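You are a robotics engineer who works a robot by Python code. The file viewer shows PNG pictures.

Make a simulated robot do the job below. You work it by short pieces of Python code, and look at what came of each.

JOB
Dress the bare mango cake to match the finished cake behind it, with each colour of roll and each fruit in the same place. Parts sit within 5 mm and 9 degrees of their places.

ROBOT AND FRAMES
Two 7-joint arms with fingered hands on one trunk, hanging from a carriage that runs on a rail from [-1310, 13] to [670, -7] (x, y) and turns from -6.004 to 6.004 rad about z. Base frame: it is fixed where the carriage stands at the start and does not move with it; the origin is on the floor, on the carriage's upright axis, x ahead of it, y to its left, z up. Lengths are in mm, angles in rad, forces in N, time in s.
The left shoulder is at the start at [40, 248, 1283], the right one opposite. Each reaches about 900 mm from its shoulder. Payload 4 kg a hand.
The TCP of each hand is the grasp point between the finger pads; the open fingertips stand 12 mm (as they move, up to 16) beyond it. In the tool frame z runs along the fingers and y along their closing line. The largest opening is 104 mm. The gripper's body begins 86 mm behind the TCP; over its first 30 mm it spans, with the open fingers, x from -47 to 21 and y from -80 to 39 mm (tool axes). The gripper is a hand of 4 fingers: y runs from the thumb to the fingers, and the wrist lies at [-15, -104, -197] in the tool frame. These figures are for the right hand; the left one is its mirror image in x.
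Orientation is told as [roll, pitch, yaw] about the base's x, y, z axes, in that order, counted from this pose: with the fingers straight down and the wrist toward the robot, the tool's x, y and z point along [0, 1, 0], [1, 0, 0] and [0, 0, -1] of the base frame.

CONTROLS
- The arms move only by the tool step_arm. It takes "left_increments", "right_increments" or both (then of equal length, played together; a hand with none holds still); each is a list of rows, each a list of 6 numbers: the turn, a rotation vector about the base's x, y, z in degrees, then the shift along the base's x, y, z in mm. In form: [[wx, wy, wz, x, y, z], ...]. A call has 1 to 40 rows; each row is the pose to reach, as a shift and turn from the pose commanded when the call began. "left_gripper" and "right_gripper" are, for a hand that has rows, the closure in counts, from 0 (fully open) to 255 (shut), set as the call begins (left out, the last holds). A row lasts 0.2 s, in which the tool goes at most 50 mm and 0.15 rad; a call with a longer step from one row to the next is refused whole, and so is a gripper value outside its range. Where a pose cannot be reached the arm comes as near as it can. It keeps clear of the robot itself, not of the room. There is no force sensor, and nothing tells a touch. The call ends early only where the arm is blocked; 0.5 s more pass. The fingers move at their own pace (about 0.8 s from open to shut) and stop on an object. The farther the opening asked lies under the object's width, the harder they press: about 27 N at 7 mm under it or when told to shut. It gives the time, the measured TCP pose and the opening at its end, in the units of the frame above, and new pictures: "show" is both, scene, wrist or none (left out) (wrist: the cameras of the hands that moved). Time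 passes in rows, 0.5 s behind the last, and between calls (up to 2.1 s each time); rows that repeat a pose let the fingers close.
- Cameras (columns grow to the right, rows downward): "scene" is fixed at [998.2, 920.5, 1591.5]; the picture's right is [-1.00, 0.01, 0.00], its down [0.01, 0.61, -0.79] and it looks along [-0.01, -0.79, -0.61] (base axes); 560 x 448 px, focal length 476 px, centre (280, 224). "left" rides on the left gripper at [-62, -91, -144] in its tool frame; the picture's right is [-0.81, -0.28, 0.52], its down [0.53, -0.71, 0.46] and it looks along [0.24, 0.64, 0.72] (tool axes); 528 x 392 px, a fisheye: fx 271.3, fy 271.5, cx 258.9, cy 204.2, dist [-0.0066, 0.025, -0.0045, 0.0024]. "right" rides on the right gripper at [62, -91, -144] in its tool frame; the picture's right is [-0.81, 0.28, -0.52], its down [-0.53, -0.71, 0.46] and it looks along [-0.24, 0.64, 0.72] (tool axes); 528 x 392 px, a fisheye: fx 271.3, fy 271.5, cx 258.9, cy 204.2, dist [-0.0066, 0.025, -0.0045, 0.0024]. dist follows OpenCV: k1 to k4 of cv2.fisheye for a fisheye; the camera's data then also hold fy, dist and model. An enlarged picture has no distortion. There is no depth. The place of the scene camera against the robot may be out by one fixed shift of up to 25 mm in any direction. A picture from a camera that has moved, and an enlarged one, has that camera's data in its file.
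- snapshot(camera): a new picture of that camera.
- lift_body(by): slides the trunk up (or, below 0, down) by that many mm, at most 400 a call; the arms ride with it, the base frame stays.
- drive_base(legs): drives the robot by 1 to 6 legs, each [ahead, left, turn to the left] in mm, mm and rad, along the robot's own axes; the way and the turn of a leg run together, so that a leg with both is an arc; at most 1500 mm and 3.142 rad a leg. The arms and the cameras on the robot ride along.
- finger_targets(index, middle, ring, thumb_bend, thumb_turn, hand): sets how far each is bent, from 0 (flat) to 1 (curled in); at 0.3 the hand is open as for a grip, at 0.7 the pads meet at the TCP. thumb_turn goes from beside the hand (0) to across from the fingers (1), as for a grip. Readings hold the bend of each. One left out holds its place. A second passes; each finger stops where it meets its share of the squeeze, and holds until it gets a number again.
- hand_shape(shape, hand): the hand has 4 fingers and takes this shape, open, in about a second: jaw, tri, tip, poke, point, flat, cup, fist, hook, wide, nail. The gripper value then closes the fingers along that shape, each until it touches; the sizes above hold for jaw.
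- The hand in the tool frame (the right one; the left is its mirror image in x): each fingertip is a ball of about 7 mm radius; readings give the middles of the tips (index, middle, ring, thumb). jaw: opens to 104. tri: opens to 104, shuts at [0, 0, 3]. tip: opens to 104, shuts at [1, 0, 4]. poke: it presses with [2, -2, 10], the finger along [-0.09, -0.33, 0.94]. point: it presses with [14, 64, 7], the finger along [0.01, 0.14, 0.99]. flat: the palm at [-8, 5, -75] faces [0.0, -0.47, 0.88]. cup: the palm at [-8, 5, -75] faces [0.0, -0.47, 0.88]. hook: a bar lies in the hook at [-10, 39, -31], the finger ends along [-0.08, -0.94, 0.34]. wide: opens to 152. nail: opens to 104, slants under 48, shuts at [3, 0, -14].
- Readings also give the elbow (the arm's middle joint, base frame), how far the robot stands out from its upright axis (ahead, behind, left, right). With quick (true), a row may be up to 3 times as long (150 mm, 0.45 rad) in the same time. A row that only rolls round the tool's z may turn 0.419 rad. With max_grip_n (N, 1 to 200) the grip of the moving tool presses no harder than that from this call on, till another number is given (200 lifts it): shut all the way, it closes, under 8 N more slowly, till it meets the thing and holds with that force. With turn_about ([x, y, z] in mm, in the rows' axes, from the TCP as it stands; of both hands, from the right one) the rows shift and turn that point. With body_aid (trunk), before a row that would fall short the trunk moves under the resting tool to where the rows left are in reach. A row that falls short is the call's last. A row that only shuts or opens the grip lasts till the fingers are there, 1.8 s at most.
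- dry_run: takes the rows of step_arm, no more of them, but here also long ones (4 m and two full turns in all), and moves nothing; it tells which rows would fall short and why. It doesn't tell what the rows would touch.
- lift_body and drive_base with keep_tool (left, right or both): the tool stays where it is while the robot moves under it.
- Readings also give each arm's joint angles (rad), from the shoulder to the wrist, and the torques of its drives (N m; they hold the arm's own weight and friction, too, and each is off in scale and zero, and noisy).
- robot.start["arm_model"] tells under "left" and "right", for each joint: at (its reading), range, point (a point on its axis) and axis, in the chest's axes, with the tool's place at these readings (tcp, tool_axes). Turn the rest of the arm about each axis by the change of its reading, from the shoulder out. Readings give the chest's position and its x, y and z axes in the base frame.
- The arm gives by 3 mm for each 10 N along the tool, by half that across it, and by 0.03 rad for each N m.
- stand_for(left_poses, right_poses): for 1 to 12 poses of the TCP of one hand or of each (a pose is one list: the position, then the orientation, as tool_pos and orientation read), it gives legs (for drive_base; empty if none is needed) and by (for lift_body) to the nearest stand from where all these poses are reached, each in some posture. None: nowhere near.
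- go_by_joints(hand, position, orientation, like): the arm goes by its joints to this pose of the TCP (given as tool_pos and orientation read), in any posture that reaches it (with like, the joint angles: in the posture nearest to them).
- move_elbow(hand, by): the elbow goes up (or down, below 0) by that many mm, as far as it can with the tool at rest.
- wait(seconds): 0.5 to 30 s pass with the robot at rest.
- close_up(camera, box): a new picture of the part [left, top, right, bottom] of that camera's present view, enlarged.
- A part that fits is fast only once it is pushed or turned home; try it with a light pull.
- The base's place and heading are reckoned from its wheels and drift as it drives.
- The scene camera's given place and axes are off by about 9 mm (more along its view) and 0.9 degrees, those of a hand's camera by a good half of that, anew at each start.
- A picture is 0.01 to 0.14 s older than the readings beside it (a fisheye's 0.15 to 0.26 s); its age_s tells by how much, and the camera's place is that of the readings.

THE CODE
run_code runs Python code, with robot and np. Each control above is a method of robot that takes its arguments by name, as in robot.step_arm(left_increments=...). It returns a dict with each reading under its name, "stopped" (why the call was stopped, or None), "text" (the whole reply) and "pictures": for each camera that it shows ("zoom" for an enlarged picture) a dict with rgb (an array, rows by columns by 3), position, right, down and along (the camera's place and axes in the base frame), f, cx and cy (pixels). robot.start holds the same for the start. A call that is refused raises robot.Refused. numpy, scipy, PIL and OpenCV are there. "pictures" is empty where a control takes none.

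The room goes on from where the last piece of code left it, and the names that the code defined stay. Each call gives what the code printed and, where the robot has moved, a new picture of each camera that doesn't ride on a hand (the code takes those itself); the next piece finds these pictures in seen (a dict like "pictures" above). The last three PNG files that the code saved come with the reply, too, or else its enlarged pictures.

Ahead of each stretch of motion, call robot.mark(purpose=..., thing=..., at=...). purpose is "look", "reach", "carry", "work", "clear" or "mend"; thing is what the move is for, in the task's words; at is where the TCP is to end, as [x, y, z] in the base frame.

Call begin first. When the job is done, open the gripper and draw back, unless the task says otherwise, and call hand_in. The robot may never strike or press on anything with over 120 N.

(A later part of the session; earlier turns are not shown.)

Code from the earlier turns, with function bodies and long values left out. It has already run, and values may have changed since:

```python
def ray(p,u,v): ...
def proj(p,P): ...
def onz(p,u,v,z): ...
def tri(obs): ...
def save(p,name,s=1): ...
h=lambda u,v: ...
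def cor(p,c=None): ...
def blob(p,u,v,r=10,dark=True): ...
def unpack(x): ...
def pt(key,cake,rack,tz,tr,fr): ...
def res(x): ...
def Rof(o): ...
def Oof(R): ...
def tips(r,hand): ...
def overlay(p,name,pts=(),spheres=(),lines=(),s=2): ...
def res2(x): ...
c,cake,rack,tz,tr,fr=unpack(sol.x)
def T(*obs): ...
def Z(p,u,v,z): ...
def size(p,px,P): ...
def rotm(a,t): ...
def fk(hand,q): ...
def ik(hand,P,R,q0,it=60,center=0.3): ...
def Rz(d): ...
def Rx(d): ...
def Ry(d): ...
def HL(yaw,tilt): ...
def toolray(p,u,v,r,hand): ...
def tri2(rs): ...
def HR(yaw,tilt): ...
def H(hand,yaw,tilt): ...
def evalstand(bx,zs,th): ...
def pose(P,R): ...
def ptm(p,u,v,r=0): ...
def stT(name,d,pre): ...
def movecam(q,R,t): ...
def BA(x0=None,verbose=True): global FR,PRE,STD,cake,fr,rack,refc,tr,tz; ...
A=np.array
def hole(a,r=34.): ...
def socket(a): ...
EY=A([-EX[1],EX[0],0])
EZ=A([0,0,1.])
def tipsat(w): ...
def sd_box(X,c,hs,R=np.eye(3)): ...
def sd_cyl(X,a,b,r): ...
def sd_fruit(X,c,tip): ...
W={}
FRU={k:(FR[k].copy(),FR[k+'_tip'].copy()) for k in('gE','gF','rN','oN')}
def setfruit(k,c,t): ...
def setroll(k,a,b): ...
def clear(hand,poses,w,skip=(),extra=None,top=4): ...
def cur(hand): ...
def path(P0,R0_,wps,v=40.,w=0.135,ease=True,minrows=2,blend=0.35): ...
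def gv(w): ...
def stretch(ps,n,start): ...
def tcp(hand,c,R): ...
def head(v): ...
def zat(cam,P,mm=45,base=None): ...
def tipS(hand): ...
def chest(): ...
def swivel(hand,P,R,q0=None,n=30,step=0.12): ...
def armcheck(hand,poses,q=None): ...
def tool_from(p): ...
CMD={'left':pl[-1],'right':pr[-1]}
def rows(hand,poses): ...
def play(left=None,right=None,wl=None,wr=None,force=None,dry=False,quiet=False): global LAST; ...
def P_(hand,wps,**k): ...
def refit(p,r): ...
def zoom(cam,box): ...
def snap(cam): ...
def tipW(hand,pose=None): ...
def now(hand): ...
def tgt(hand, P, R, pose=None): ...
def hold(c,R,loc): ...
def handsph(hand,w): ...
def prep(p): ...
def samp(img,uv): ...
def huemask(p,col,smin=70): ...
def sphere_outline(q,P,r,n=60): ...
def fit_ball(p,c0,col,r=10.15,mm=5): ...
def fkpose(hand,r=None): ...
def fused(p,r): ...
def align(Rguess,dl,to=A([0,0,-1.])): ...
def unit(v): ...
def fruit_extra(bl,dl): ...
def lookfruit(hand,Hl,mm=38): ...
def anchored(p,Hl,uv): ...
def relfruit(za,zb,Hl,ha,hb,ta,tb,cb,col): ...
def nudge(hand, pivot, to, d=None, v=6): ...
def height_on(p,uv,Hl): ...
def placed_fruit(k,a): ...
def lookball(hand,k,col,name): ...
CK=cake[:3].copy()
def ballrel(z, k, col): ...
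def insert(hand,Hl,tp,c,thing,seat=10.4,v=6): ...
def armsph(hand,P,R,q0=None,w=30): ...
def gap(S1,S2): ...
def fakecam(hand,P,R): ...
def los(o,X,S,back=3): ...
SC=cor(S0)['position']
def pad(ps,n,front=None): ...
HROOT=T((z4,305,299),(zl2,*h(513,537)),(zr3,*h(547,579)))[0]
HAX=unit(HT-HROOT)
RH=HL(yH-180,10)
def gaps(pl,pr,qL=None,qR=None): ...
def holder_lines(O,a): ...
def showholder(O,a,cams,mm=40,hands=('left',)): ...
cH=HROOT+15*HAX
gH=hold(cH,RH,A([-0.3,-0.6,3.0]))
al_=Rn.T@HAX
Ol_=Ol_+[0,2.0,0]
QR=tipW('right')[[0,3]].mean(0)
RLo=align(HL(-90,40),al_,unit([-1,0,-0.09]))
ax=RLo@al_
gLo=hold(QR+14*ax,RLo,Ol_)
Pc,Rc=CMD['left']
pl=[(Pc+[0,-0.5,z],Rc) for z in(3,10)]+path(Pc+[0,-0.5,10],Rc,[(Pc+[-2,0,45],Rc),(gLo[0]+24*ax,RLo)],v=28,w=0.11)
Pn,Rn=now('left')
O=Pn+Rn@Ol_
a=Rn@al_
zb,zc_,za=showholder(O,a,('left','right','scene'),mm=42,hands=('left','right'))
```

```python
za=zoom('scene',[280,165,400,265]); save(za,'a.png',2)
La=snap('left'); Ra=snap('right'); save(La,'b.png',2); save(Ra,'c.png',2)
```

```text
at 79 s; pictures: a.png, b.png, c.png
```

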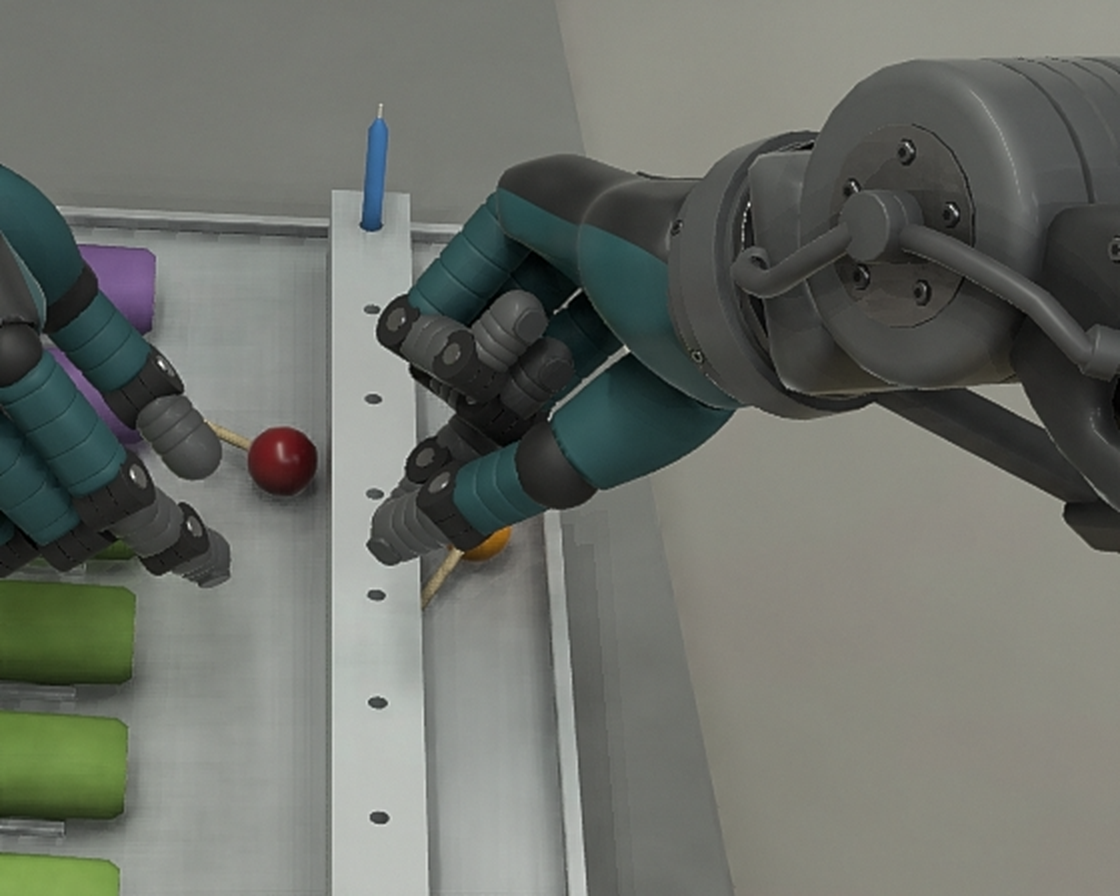

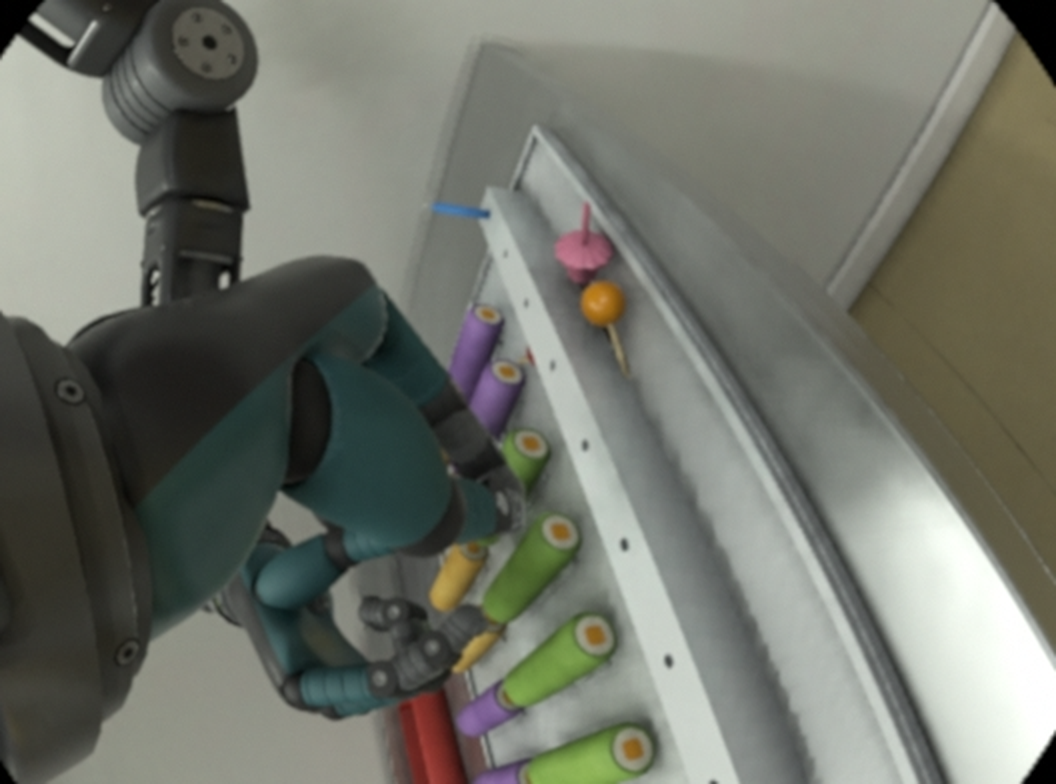

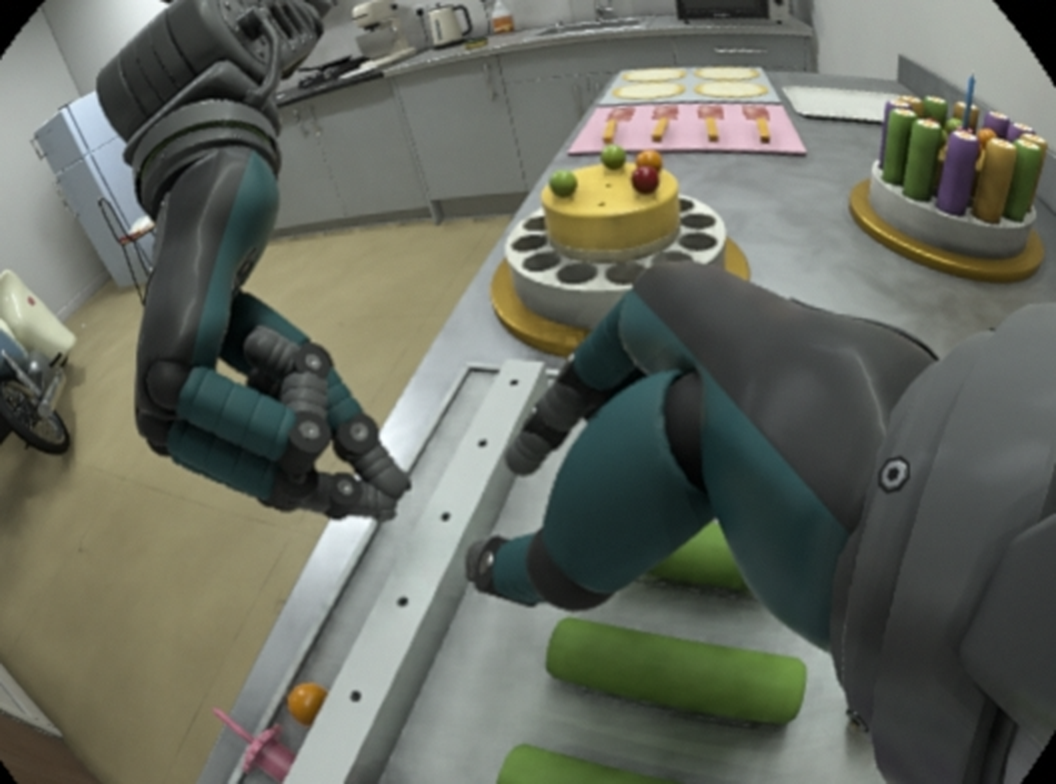

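```python
zl3=zoom('left',[262,92,332,192]); zr4=zoom('right',[95,325,180,391]); save(zl3,'a.png',2); save(zr4,'b.png',2)
```

```text
at 79 s; pictures: a.png, b.png
```

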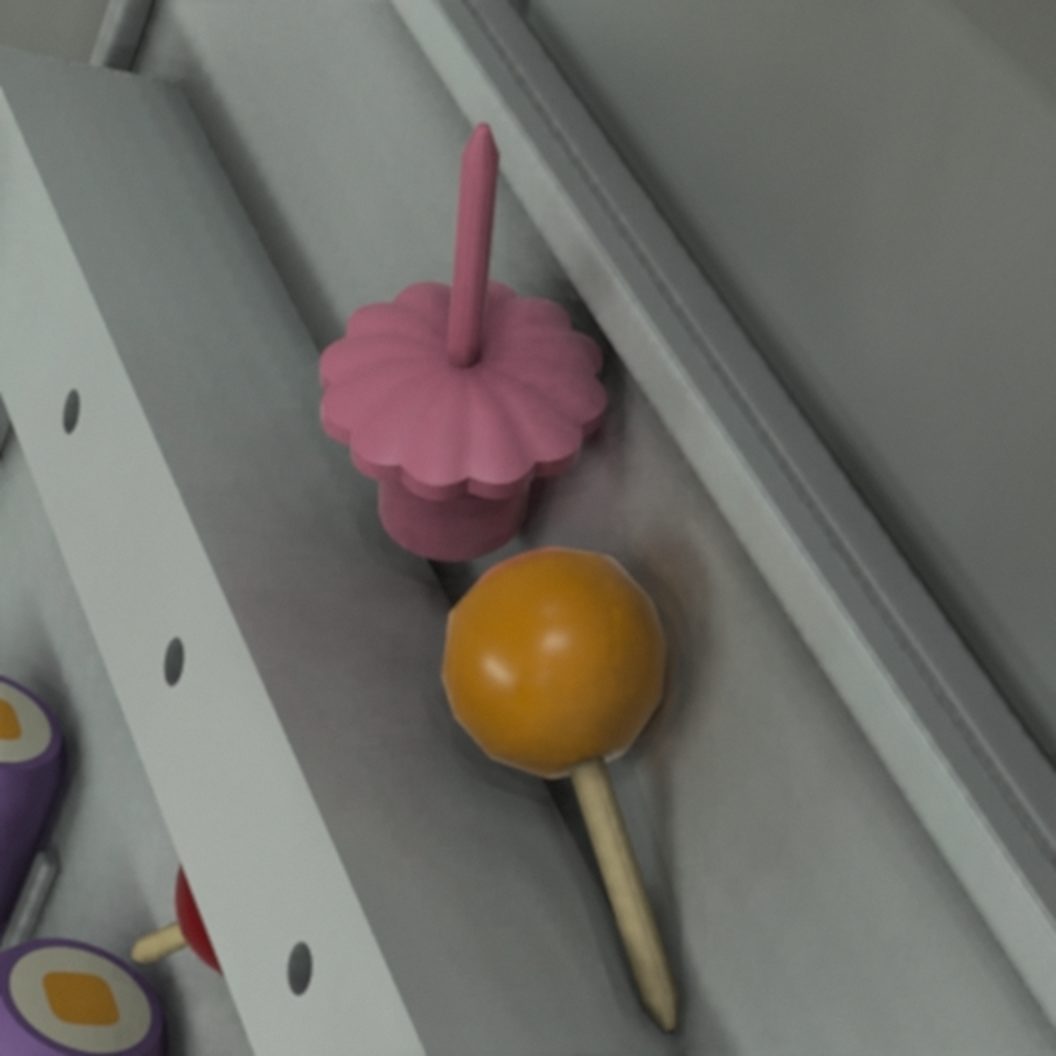

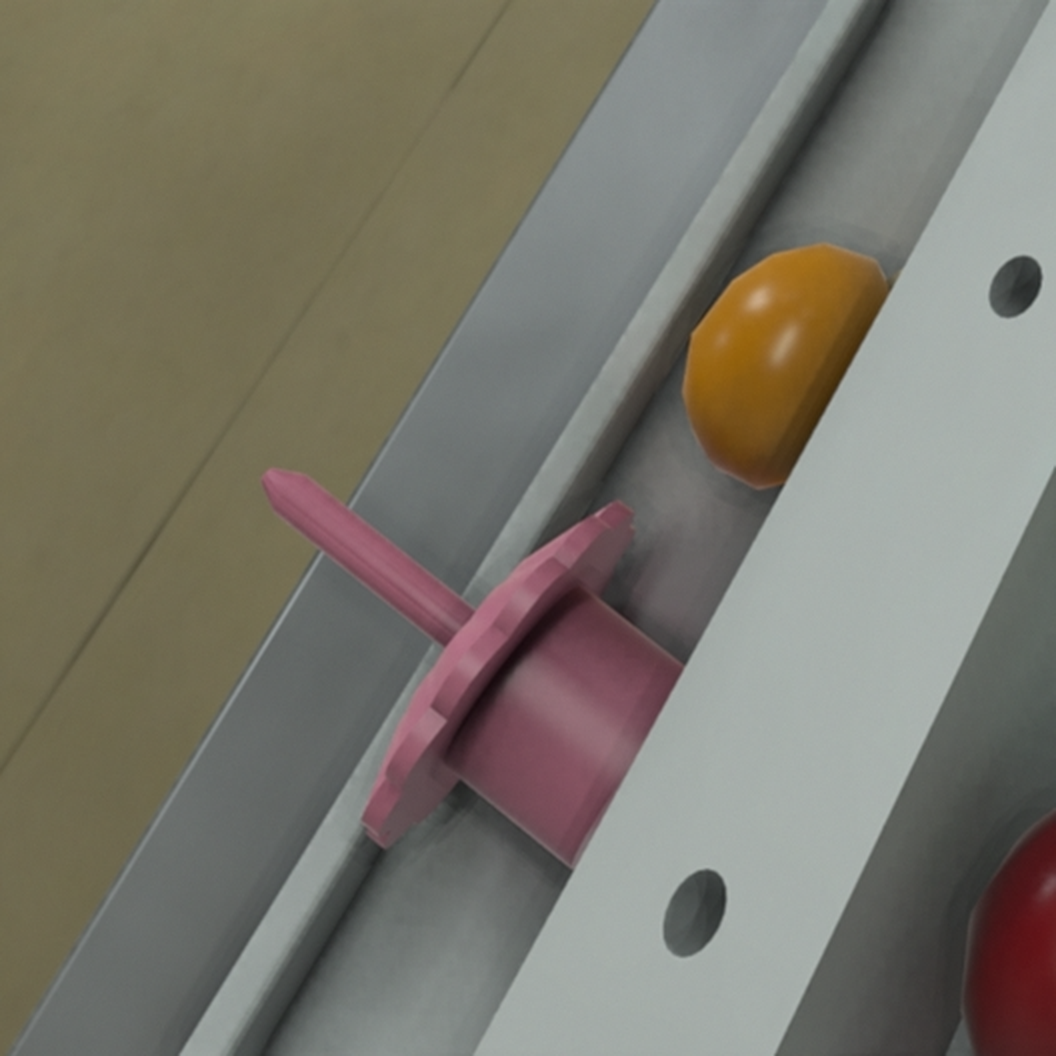

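```python
qa=anchored(zl3,rack[:3]-5*rack[4]*EY,h(174,661)); qb=anchored(zr4,rack[:3]-5*rack[4]*EY,h(695,912))
HT,e1=tri([(qa,*h(484,124)),(qb,*h(264,475))]); HROOT,e2=tri([(qa,*h(464,357)),(qb,*h(462,630))]); HAX=unit(HT-HROOT); HROOT=HT-26.2*HAX
print(HT,e1,HROOT,e2,HAX,head(HAX))
u,s=fit_ball(zl3,FRU['oT'][0],'o',mm=4); print('oT',onz(qa,*u,877.1),FRU['oT'],onz(qa,*h(671,1030),867.5))
overlay(zl3,'a.png',lines=holder_lines(HROOT,HAX)); overlay(zr4,'b.png',lines=holder_lines(HROOT,HAX))
W['holder']=lambda X:np.min([sd_cyl(X,HROOT,HT,1.7),sd_cyl(X,HROOT-2*HAX,HROOT-5*HAX,14),sd_cyl(X,HROOT,HROOT-19.5*HAX,8)],0)
yH=head(HAX)-90
for s_ in(12,14):
  for tl_ in(-15,0,15,30):
    c_=HROOT-s_*HAX; print(s_,tl_,c_,clear('left',[tcp('left',c_,HL(yH-180,tl_))],25))
for tl_ in(0,20,40):
    c_=HROOT-3.5*HAX; print('flange',tl_,c_,clear('left',[tcp('left',c_,HL(yH-180,tl_))],37))
```

```text
[799.77 -58.45 892.24] [0.1, 0.1] [823.44 -63.31 882.13] [0.6, 0.6] [-0.9   0.19  0.39] 168.39837026198887
oT [838.1  -35.59 877.1 ] (array([838.42, -35.92, 877.08]), array([858.71,  -6.8 , 867.36])) [858.07  -6.98 867.5 ]
12 -15 [834.29 -65.54 877.5 ] [(-6.9, 'oT', 'row0', 's23'), (-1.9, 'rack', 'row0', 's42'), (0.2, 'holder', 'row0', 's1'), (2.3, 'floor', 'row0', 's1')]
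12 0 [834.29 -65.54 877.5 ] [(-7.1, 'oT', 'row0', 's23'), (-0.1, 'holder', 'row0', 's23'), (2.4, 'floor', 'row0', 's1'), (6.0, 'rack', 'row0', 's21')]
12 15 [834.29 -65.54 877.5 ] [(-7.3, 'oT', 'row0', 's23'), (-0.9, 'holder', 'row0', 's23'), (2.3, 'floor', 'row0', 's0'), (7.8, 'rim', 'row0', 's12')]
12 30 [834.29 -65.54 877.5 ] [(-7.5, 'oT', 'row0', 's23'), (-1.5, 'holder', 'row0', 's23'), (2.2, 'floor', 'row0', 's0'), (6.5, 'rim', 'row0', 's10')]
14 -15 [836.1  -65.91 876.73] [(-6.5, 'oT', 'row0', 's23'), (-2.7, 'rack', 'row0', 's42'), (1.5, 'floor', 'row0', 's1'), (1.9, 'holder', 'row0', 's1')]
14 0 [836.1  -65.91 876.73] [(-6.9, 'oT', 'row0', 's23'), (1.3, 'holder', 'row0', 's23'), (1.6, 'floor', 'row0', 's1'), (4.2, 'rack', 'row0', 's21')]
14 15 [836.1  -65.91 876.73] [(-7.3, 'oT', 'row0', 's23'), (0.4, 'holder', 'row0', 's23'), (1.5, 'floor', 'row0', 's0'), (7.4, 'rack', 'row0', 's1')]
14 30 [836.1  -65.91 876.73] [(-7.7, 'oT', 'row0', 's23'), (-0.3, 'holder', 'row0', 's23'), (1.5, 'floor', 'row0', 's0'), (6.7, 'rim', 'row0', 's10')]
flange 0 [826.61 -63.96 880.78] [(-8.8, 'oT', 'row0', 's1'), (1.9, 'holder', 'row0', 's1'), (2.6, 'rim', 'row0', 's0'), (5.7, 'floor', 'row0', 's1')]
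flange 20 [826.61 -63.96 880.78] [(-8.7, 'oT', 'row0', 's1'), (1.9, 'holder', 'row0', 's1'), (2.6, 'rim', 'row0', 's0'), (5.6, 'floor', 'row0', 's0')]
flange 40 [826.61 -63.96 880.78] [(-8.5, 'oT', 'row0', 's1'), (1.9, 'holder', 'row0', 's1'), (2.5, 'rim', 'row0', 's12'), (5.5, 'floor', 'row0', 's0')]
at 79 s; pictures: a.png, b.png
```

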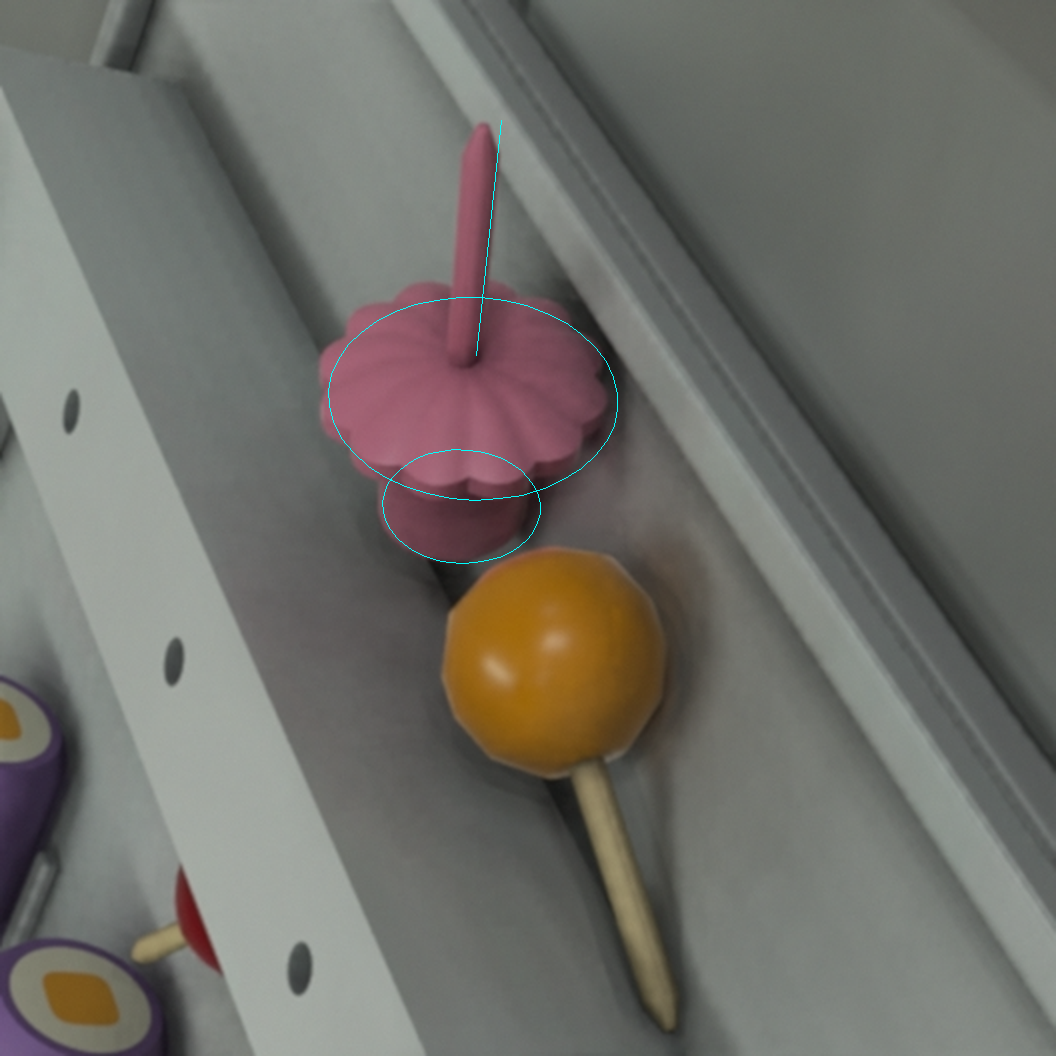

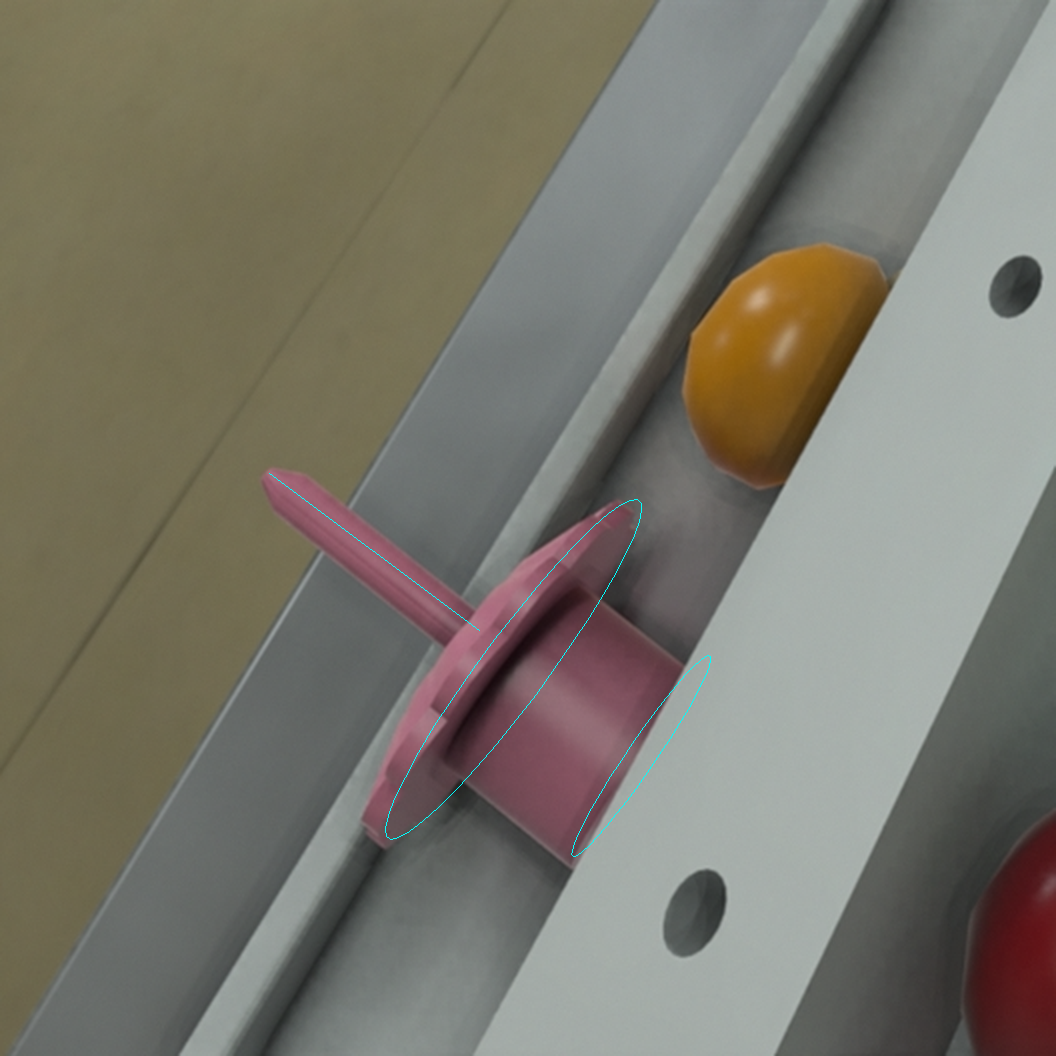

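```python
setfruit('oT',[838.3,-35.8,877.2],[858.4,-6.9,867.6]); cT,tT=FRU['oT']; dT=unit(tT-cT); print(head(dT),np.degrees(np.arcsin(dT[2])))
keys=['floor','rim','rack','holder','table']
def clr(hand,P,R,w,keys):
    S=handsph(hand,w); X=S[:,:3]@R.T+P; return min((float((W[k](X)-S[:,3]).min()),k) for k in keys)
out=[]
for hand,y0,sg in(('left',-55,1),('right',-55,-1)):
  for yaw in range(-80,-30,5):
    for tl_ in(15,25,35,45):
      for pit in(-16,-8,0,8,16):
        R=Rz(yaw)@Ry(pit)@Rz(-yaw)@H(hand,yaw,sg*tl_); best=None
        for off in(-2,0,2):
          for dz in(0,1.5):
            P=tcp(hand,cT+off*R[:,1]+[0,0,dz],R)[0]; c_=clr(hand,P,R,29,keys)
            if best is None or c_[0]>best[0][0]: best=(c_,off,dz)
        dl=R.T@dT; out.append((round(best[0][0],1),best[0][1],hand,yaw,tl_,pit,best[1],best[2],'theta %.0f oop %.0f'%(np.degrees(np.arctan2(abs(dl[0]),dl[2])),np.degrees(np.arcsin(dl[1])))))
for hand in('left','right'):
    for o in sorted([o for o in out if o[2]==hand],reverse=True)[:12]: print(o)
```

```text
55.181320006514404 -15.254062359299335
(0.4, 'holder', 'left', -65, 15, -8, -2, 1.5, 'theta 62 oop -31')
(0.3, 'rim', 'left', -60, 15, -8, -2, 1.5, 'theta 62 oop -26')
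(-0.3, 'rim', 'left', -60, 25, -8, -2, 1.5, 'theta 52 oop -26')
(-0.3, 'rack', 'left', -60, 15, 0, -2, 1.5, 'theta 58 oop -24')
(-0.8, 'holder', 'left', -65, 25, -8, 0, 1.5, 'theta 52 oop -31')
(-0.8, 'holder', 'left', -70, 15, -8, -2, 1.5, 'theta 62 oop -36')
(-1.1, 'rack', 'left', -55, 25, 0, -2, 1.5, 'theta 49 oop -19')
(-1.2, 'rim', 'left', -55, 25, -8, -2, 1.5, 'theta 52 oop -21')
(-1.2, 'holder', 'left', -65, 15, 0, -2, 1.5, 'theta 57 oop -29')
(-1.3, 'rack', 'left', -55, 15, -8, -2, 1.5, 'theta 62 oop -21')
(-1.3, 'holder', 'left', -60, 25, 0, -2, 1.5, 'theta 48 oop -24')
(-1.3, 'floor', 'left', -65, 35, -16, 2, 1.5, 'theta 47 oop -33')
(0.5, 'floor', 'right', -70, 15, -8, -2, 1.5, 'theta 62 oop -36')
(-0.4, 'holder', 'right', -65, 25, -8, -2, 1.5, 'theta 52 oop -31')
(-0.5, 'holder', 'right', -75, 15, -8, -2, 1.5, 'theta 62 oop -41')
(-1.0, 'holder', 'right', -70, 15, 0, -2, 1.5, 'theta 57 oop -34')
(-1.2, 'holder', 'right', -70, 25, -8, 0, 1.5, 'theta 52 oop -36')
(-1.3, 'rack', 'right', -65, 15, -8, -2, 0, 'theta 62 oop -31')
(-1.3, 'holder', 'right', -80, 15, -8, -2, 1.5, 'theta 61 oop -46')
(-1.4, 'rack', 'right', -60, 25, -8, -2, 1.5, 'theta 52 oop -26')
(-1.4, 'rack', 'right', -65, 25, 0, 0, 1.5, 'theta 47 oop -29')
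(-1.4, 'floor', 'right', -65, 15, -16, 2, 1.5, 'theta 67 oop -33')
(-1.4, 'floor', 'right', -70, 15, -16, 2, 1.5, 'theta 68 oop -37')
(-1.4, 'floor', 'right', -75, 15, -16, 2, 1.5, 'theta 69 oop -42')
at 79 s; pictures: none, as the robot has not moved
```

```python
def sphere_clr(hand,P,R,w,k):
    S=handsph(hand,w); X=S[:,:3]@R.T+P; return round(float((W[k](X)-S[:,3]).min()),1)
for roll in(8,14,20):
  for tl_ in(-5,10):
    for dz in(0.5,2):
        R=rotm(HAX,np.radians(-roll))@HL(yH-180,tl_); c_=HROOT-13.5*HAX+dz*unit(np.cross(R[:,1],HAX))*np.sign(np.cross(R[:,1],HAX)[2])
        P=tcp('left',c_+2*R[:,1],R)[0]
        print(roll,tl_,dz,'y axis',R[:,1],{k:sphere_clr('left',P,R,27,k) for k in('oT','holder','floor','rack','rim')})
Lp=[tcp('left',[1063,-156,881],HL(-94,45)),tcp('left',[940,-147,881],HL(-94,45)),tcp('left',[859,-164,925],HL(-30,0)),tcp('left',[1030,-140,1000],HL(-70,20))]
SLs=[armsph('left',*p)[0] for p in Lp]
for P,yw,tl_ in[([1050,-150,1120],90,-45),([1080,-120,1130],90,-20),([1120,-100,1130],90,0),([1150,-60,1130],80,-20),([1180,-60,1100],70,-20),([1200,-80,1080],60,-30),([1200,-40,1120],60,-10)]:
    P=A(P,float); R=HR(yw,tl_); pr=P_('right',[(P,R)]); a=armcheck('right',pr); SR,q,e,m=armsph('right',P,R,q0=armcheck.q); cam=fakecam('right',P,R)
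    print(P,yw,tl_,a[10:85],'gap',[round(gap(S,SR)) for S in SLs],'uv',proj(cam,CK),'los %.0f'%los(cam['position'],CK,SR[:-10]))
```

```text
8 -5 0.5 y axis [-0.25 -0.96 -0.13] {'oT': -3.5, 'holder': 0.7, 'floor': -0.5, 'rack': 0.6, 'rim': 7.6}
8 -5 2 y axis [-0.25 -0.96 -0.13] {'oT': -2.8, 'holder': 1.0, 'floor': 0.9, 'rack': 2.0, 'rim': 8.5}
8 10 0.5 y axis [-0.25 -0.96 -0.13] {'oT': -3.9, 'holder': -0.3, 'floor': -0.6, 'rack': 6.8, 'rim': 6.7}
8 10 2 y axis [-0.25 -0.96 -0.13] {'oT': -2.9, 'holder': -0.0, 'floor': 0.8, 'rack': 6.3, 'rim': 7.7}
14 -5 0.5 y axis [-0.29 -0.93 -0.22] {'oT': -2.5, 'holder': 0.7, 'floor': -2.6, 'rack': -2.8, 'rim': 6.2}
14 -5 2 y axis [-0.29 -0.93 -0.22] {'oT': -1.6, 'holder': 1.0, 'floor': -1.2, 'rack': -1.5, 'rim': 6.9}
14 10 0.5 y axis [-0.29 -0.93 -0.22] {'oT': -2.5, 'holder': -0.3, 'floor': -2.7, 'rack': 5.1, 'rim': 3.7}
14 10 2 y axis [-0.29 -0.93 -0.22] {'oT': -1.6, 'holder': -0.0, 'floor': -1.3, 'rack': 5.7, 'rim': 5.1}
20 -5 0.5 y axis [-0.32 -0.89 -0.32] {'oT': -1.2, 'holder': 0.7, 'floor': -4.6, 'rack': -6.7, 'rim': 3.6}
20 -5 2 y axis [-0.32 -0.89 -0.32] {'oT': -0.1, 'holder': 1.0, 'floor': -3.3, 'rack': -5.4, 'rim': 4.8}
20 10 0.5 y axis [-0.32 -0.89 -0.32] {'oT': -1.3, 'holder': -0.3, 'floor': -4.7, 'rack': 1.6, 'rim': 0.9}
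20 10 2 y axis [-0.32 -0.89 -0.32] {'oT': -0.1, 'holder': -0.0, 'floor': -3.4, 'rack': 2.7, 'rim': 2.1}
[1050. -150. 1120.] 90 -45 [('wall', 8), ('table', 172)] margin 0.11 err 0.0 elbow [ 872. -382. 1226.] gap [99, 188, 161, 2] uv [275.6  128.65] los 19
[1080. -120. 1130.] 90 -20 [('wall', -7), ('table', 177)] margin 0.35 err 0.0 elbow [ 865. -398. 1232. gap [114, 218, 192, 32] uv [228.95 108.97] los 29
[1120. -100. 1130.] 90 0 [('wall', -12), ('table', 178)] margin 0.52 err 0.0 elbow [ 860. -404. 1231 gap [143, 252, 211, 73] uv [193.25  71.74] los 31
[1150.  -60. 1130.] 80 -20 [('wall', 56), ('table', 175)] margin 0.43 err 0.0 elbow [ 904. -334. 1242. gap [166, 240, 170, 112] uv [156.86 114.96] los 32
[1180.  -60. 1100.] 70 -20 [('wall', 59), ('table', 174)] margin 0.52 err 0.0 elbow [ 901. -329. 1234. gap [177, 229, 161, 130] uv [108.18 110.03] los 33
[1200.  -80. 1080.] 60 -30 [('wall', 61), ('table', 171)] margin 0.52 err 0.0 elbow [ 904. -320. 1235. gap [184, 225, 155, 125] uv [ 81.79 142.91] los 33
[1200.  -40. 1120.] 60 -10 [('wall', 51), ('table', 177)] margin 0.53 err 0.0 elbow [ 898. -337. 1234. gap [200, 233, 166, 123] uv [ 46.31 103.86] los 34
at 79 s; pictures: none, as the robot has not moved
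```

```python
from scipy.optimize import differential_evolution
def oTpose(x):
    yaw,tl_,pit,off,dz,dx,w=x; R=Rz(yaw)@Ry(pit)@Rz(-yaw)@HL(yaw,tl_)
    return tcp('left',cT+off*R[:,1]+dz*EZ+dx*unit(np.cross(R[:,1],EZ)),R)[0],R,w
def obj(x):
    P,R,w=oTpose(x); S=handsph('left',w+3)[:48]; X=np.vstack([S[:,:3]@R.T+P+s*(-R[:,2]) for s in(0,5,10)]); rr=np.tile(S[:,3],3)
    return -min(float((W[k](X)-rr).min())+b for k,b in(('floor',0.5),('rim',0.3),('rack',0.3),('holder',0),('oT',0)))+0.1*np.hypot(x[4],x[5])
o=differential_evolution(obj,[(-85,-40),(0,45),(-20,20),(-2,2),(0,2),(-1.5,1.5),(21,28)],seed=1,maxiter=60,popsize=14,tol=1e-3,polish=False)
P,R,w=oTpose(o.x); dl=R.T@dT; print(o.x,-o.fun,{k:sphere_clr('left',P,R,w+3,k) for k in('oT','holder','floor','rack','rim')},'theta %.0f oop %.0f'%(np.degrees(np.arctan2(abs(dl[0]),dl[2])),np.degrees(np.arcsin(dl[1]))))
```

```text
[-64.57  10.64  -8.68  -1.15   1.99  -0.6   23.65] 1.4266123380884037 {'oT': 1.6, 'holder': 1.6, 'floor': 1.1, 'rack': 1.3, 'rim': 3.1} theta 67 oop -31
at 79 s; pictures: none, as the robot has not moved
```

```python
gT=(P,R); wT=w; RT_=R; blT=R.T@(cT-P); dlT=R.T@dT; Hl=hole(270)
PARK=(A([1150,-60,1140.]),HR(80,-20)); pr=P_('right',[(CMD['right'][0]+[60,-10,60],HR(88,-38)),PARK]); print(armcheck('right',pr)); qP=armcheck.q.copy(); SRp,_,_,_=armsph('right',*PARK,q0=qP); camP=fakecam('right',*PARK)['position']
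Pc,Rc=CMD['left']; upT=-R[:,2]
pl=P_('left',[(gT[0]+60*upT+[0,10,0],R),(gT[0]+16*upT,R)]); print(len(pl),clear('left',pl,27),armcheck('left',pl+[gT])); qT=armcheck.q.copy()
def yawed(R,dl,fh):
    # pick straight down, fingers pointing to heading fh
    R=align(R,dl); return Rz(fh-head(R[:,2]))@R
for fh in range(-90,100,15):
    Rp=yawed(HL(0,-60),dlT,fh); gp=hold(Hl+[0,0,39],Rp,blT)
    pp=path(*gT,[(gT[0]+[0,10,90],R),hold(Hl+[0,-20,80],Rp,blT),gp]); a=armcheck('left',pp,q=qT); SL,_,_,_=armsph('left',*gp,q0=armcheck.q)
    print(fh,len(pp),[clear('left',[hold(Hl+[0,0,z],Rp,blT)],28,top=1)[0][:2] for z in(20,24)],'los scene %.0f right %.0f'%(los(SC,Hl,SL),los(camP,Hl,SL)),a[10:75])
```

```text
arm clear [('wall', 56), ('table', 177)] margin 0.42 err 0.0 elbow [ 905. -334. 1246.] q [ 0.97  0.61 -0.65  1.21  1.59 -1.59 -0.63]
8 [(5.1, 'holder', 'row7', 's0'), (5.2, 'rack', 'row7', 's0'), (8.6, 'oT', 'row7', 's0'), (12.3, 'rim', 'row7', 's1')] arm clear [('rack', 140), ('table', 147)] margin 0.41 err 0.0 elbow [ 552.  359. 1082.] q [ 0.23  0.39 -1.21  1.88  0.31 -0.78 -0.2 ]
-90 15 [(-10.6, 'pgF'), (-9.5, 'pgF')] los scene -10 right 25 [('table', 67), ('cake', 80)] margin 0.32 err 0.0 elbow [ 521.  4
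-75 16 [(-18.6, 'pgF'), (-15.2, 'pgF')] los scene -3 right 24 [('table', 67), ('cake', 84)] margin 0.27 err 0.0 elbow [ 463.  4
-60 17 [(-12.3, 'pgF'), (-11.0, 'pgF')] los scene -7 right 23 [('table', 74), ('cake', 89)] margin 0.35 err 0.0 elbow [ 544.  5
-45 18 [(-5.9, 'pgE'), (-3.3, 'pgF')] los scene -3 right 21 [('table', 88), ('cake', 96)] margin 0.33 err 0.0 elbow [ 435.  4
-30 19 [(-2.0, 'pgF'), (-0.4, 'pgF')] los scene 8 right 19 [('table', 98), ('cake', 103)] margin 0.32 err 0.0 elbow [ 362.  
-15 20 [(-4.6, 'pgF'), (-3.2, 'pgF')] los scene 16 right 16 [('table', 99), ('cake', 111)] margin 0.30 err 0.0 elbow [ 356.  
0 22 [(-3.0, 'pgF'), (-2.1, 'pgF')] los scene 15 right 12 [('table', 91), ('cake', 119)] margin 0.01 err 0.0 elbow [ 390.  
15 23 [(0.2, 'pgF'), (1.6, 'pgF')] los scene 16 right 8 [('table', 78), ('rack', 111)] margin 0.00 err 12.0 elbow [ 401. 
30 25 [(0.8, 'cake'), (4.8, 'cake')] los scene 18 right 5 [('table', 68), ('rack', 76)] margin 0.00 err 12.4 elbow [ 433.  
45 26 [(0.7, 'cake'), (4.7, 'cake')] los scene 21 right 3 [('rack', 43), ('table', 67)] margin 0.00 err 14.6 elbow [ 483.  
60 28 [(0.7, 'cake'), (4.7, 'cake')] los scene 23 right -2 [('rack', 32), ('table', 67)] margin 0.00 err 17.1 elbow [ 544.  
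75 28 [(0.7, 'cake'), (4.7, 'cake')] los scene 22 right -5 [('rack', 64), ('table', 86)] margin 0.00 err 107.4 elbow [ 802. 
90 26 [(0.7, 'cake'), (4.7, 'cake')] los scene 21 right -9 [('table', 80), ('rack', 97)] margin 0.00 err 148.1 elbow [ 783.
at 79 s; pictures: none, as the robot has not moved
```

```python
n=max(len(pl),len(pr)); pl2=stretch(pl,n,CMD['left']); pr2=stretch(pr,n,CMD['right']); print(gaps(pl2,pr2))
d=play(left=pl2+[gT],right=pr2+[PARK],dry=True); assert d['text'].startswith('every'),d['text']
robot.mark(purpose='reach',thing='orange fruit in the tray',at=[float(x) for x in gT[0]])
r=play(left=pl2,right=pr2,wl=23.5)
zb,_=lookball('left','oT','o','b.png'); cbT=ballrel(zb,'oT','o'); print(cbT-cT)
za=zat('scene',cT+[0,0,10],40); t=tipW('left',zb['tool']); overlay(za,'a.png',spheres=[(t[0],7.3),(t[3],8),(cT,10)],pts=[tT],lines=holder_lines(HROOT,HAX))
```

```text
[55, 76, 106, 138, 172, 205, 235, 268, 293, 307]
left t 81.9 err [-0.82  1.52  0.96] [ 0.08 -0.1  -0.04] w 22.3 tips [ 0.2 18.4  3.6] [  0.1 -20.    2.7] q [ 0.24  0.4  -1.21  1.93  0.31 -0.81 -0.18] elbow [ 553.  364. 1083.]
right t 81.9 err [-0.9 -0.8  1.4] [ 0.06 -0.01  0.16] w 27.8 tips [ 0.4 22.3  4. ] [  0.3 -22.4   3. ] q [ 0.95  0.59 -0.6   1.22  1.55 -1.61 -0.63] elbow [ 905. -331. 1240.]
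left oT score 0.45 seen-model [ 0.5  -0.25  0.  ] ball in tool [-0.07  1.58 22.06]
[ 0.22 -0.1   0.28]
at 82 s; pictures: scene, b.png, a.png
```

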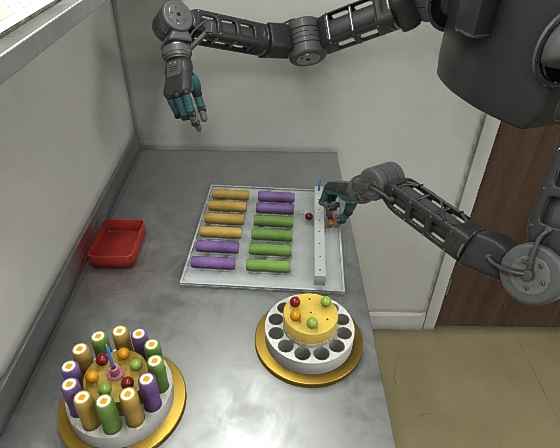

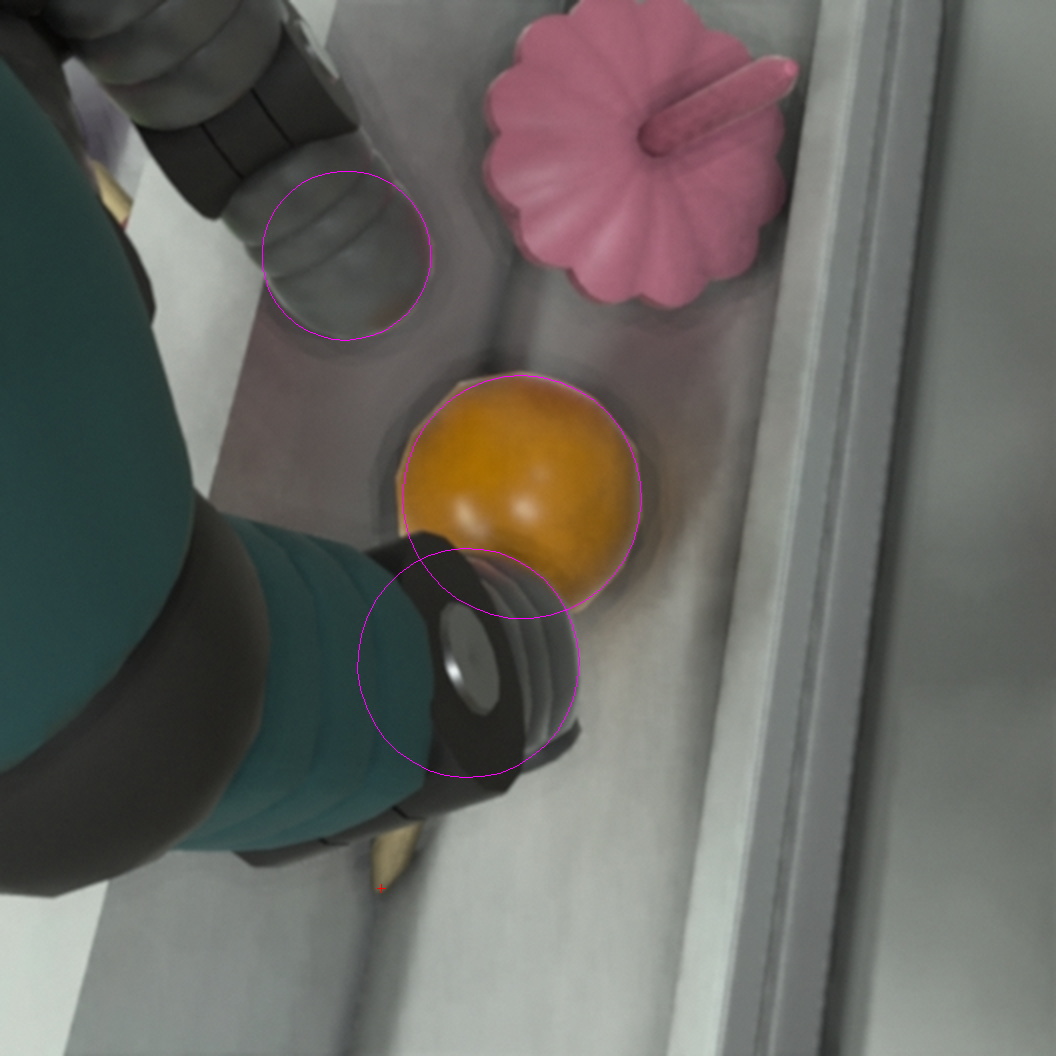

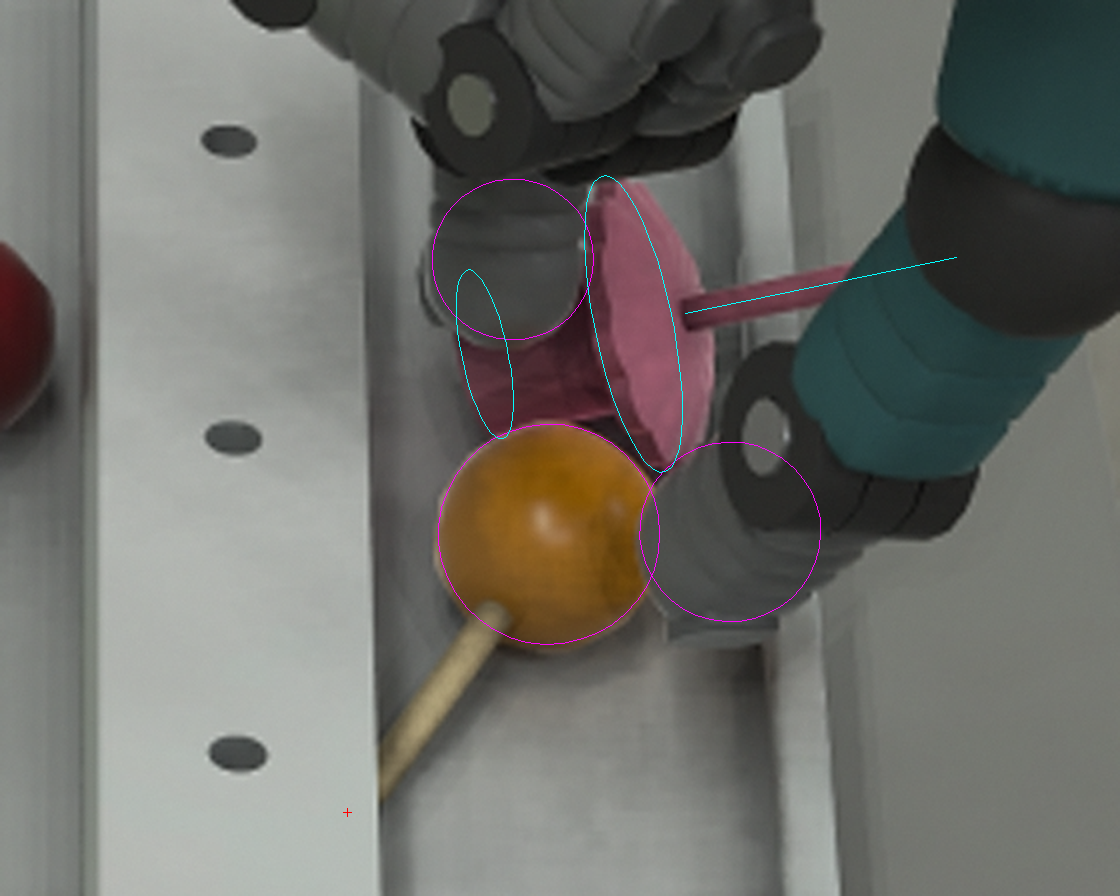

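```python
g=tgt('left',gT[0]+(cbT-cT),gT[1]); r=play(left=P_('left',[(g[0]+9*upT,g[1]),g],v=5))
zb,_=lookball('left','oT','o','b.png'); cb=ballrel(zb,'oT','o'); Pn,Rn=zb['tool']; bl_=Rn.T@(cb-Pn); dl_=Rn.T@dT; print(bl_,blT)
za=zat('scene',cT+[0,0,10],40); t=tipW('left',zb['tool']); overlay(za,'a.png',spheres=[(t[0],7.3),(t[3],8),(cT,10)],pts=[tT],lines=holder_lines(HROOT,HAX))
```

```text
left t 83.3 err [-1.13 -0.27  0.8 ] [-0.08 -0.07 -0.22] w 22.5 tips [ 0.2 18.4  3.6] [  0.1 -20.    2.7] q [ 0.24  0.38 -1.22  1.88  0.31 -0.78 -0.19] elbow [ 549.  362. 1086.]
left oT score 0.47 seen-model [ 1.07 -0.35  0.  ] ball in tool [-0.67 -0.49  7.34]
[-0.97 -0.94  6.65] [-1.25  0.05  5.53]
at 83 s; pictures: scene, b.png, a.png
```

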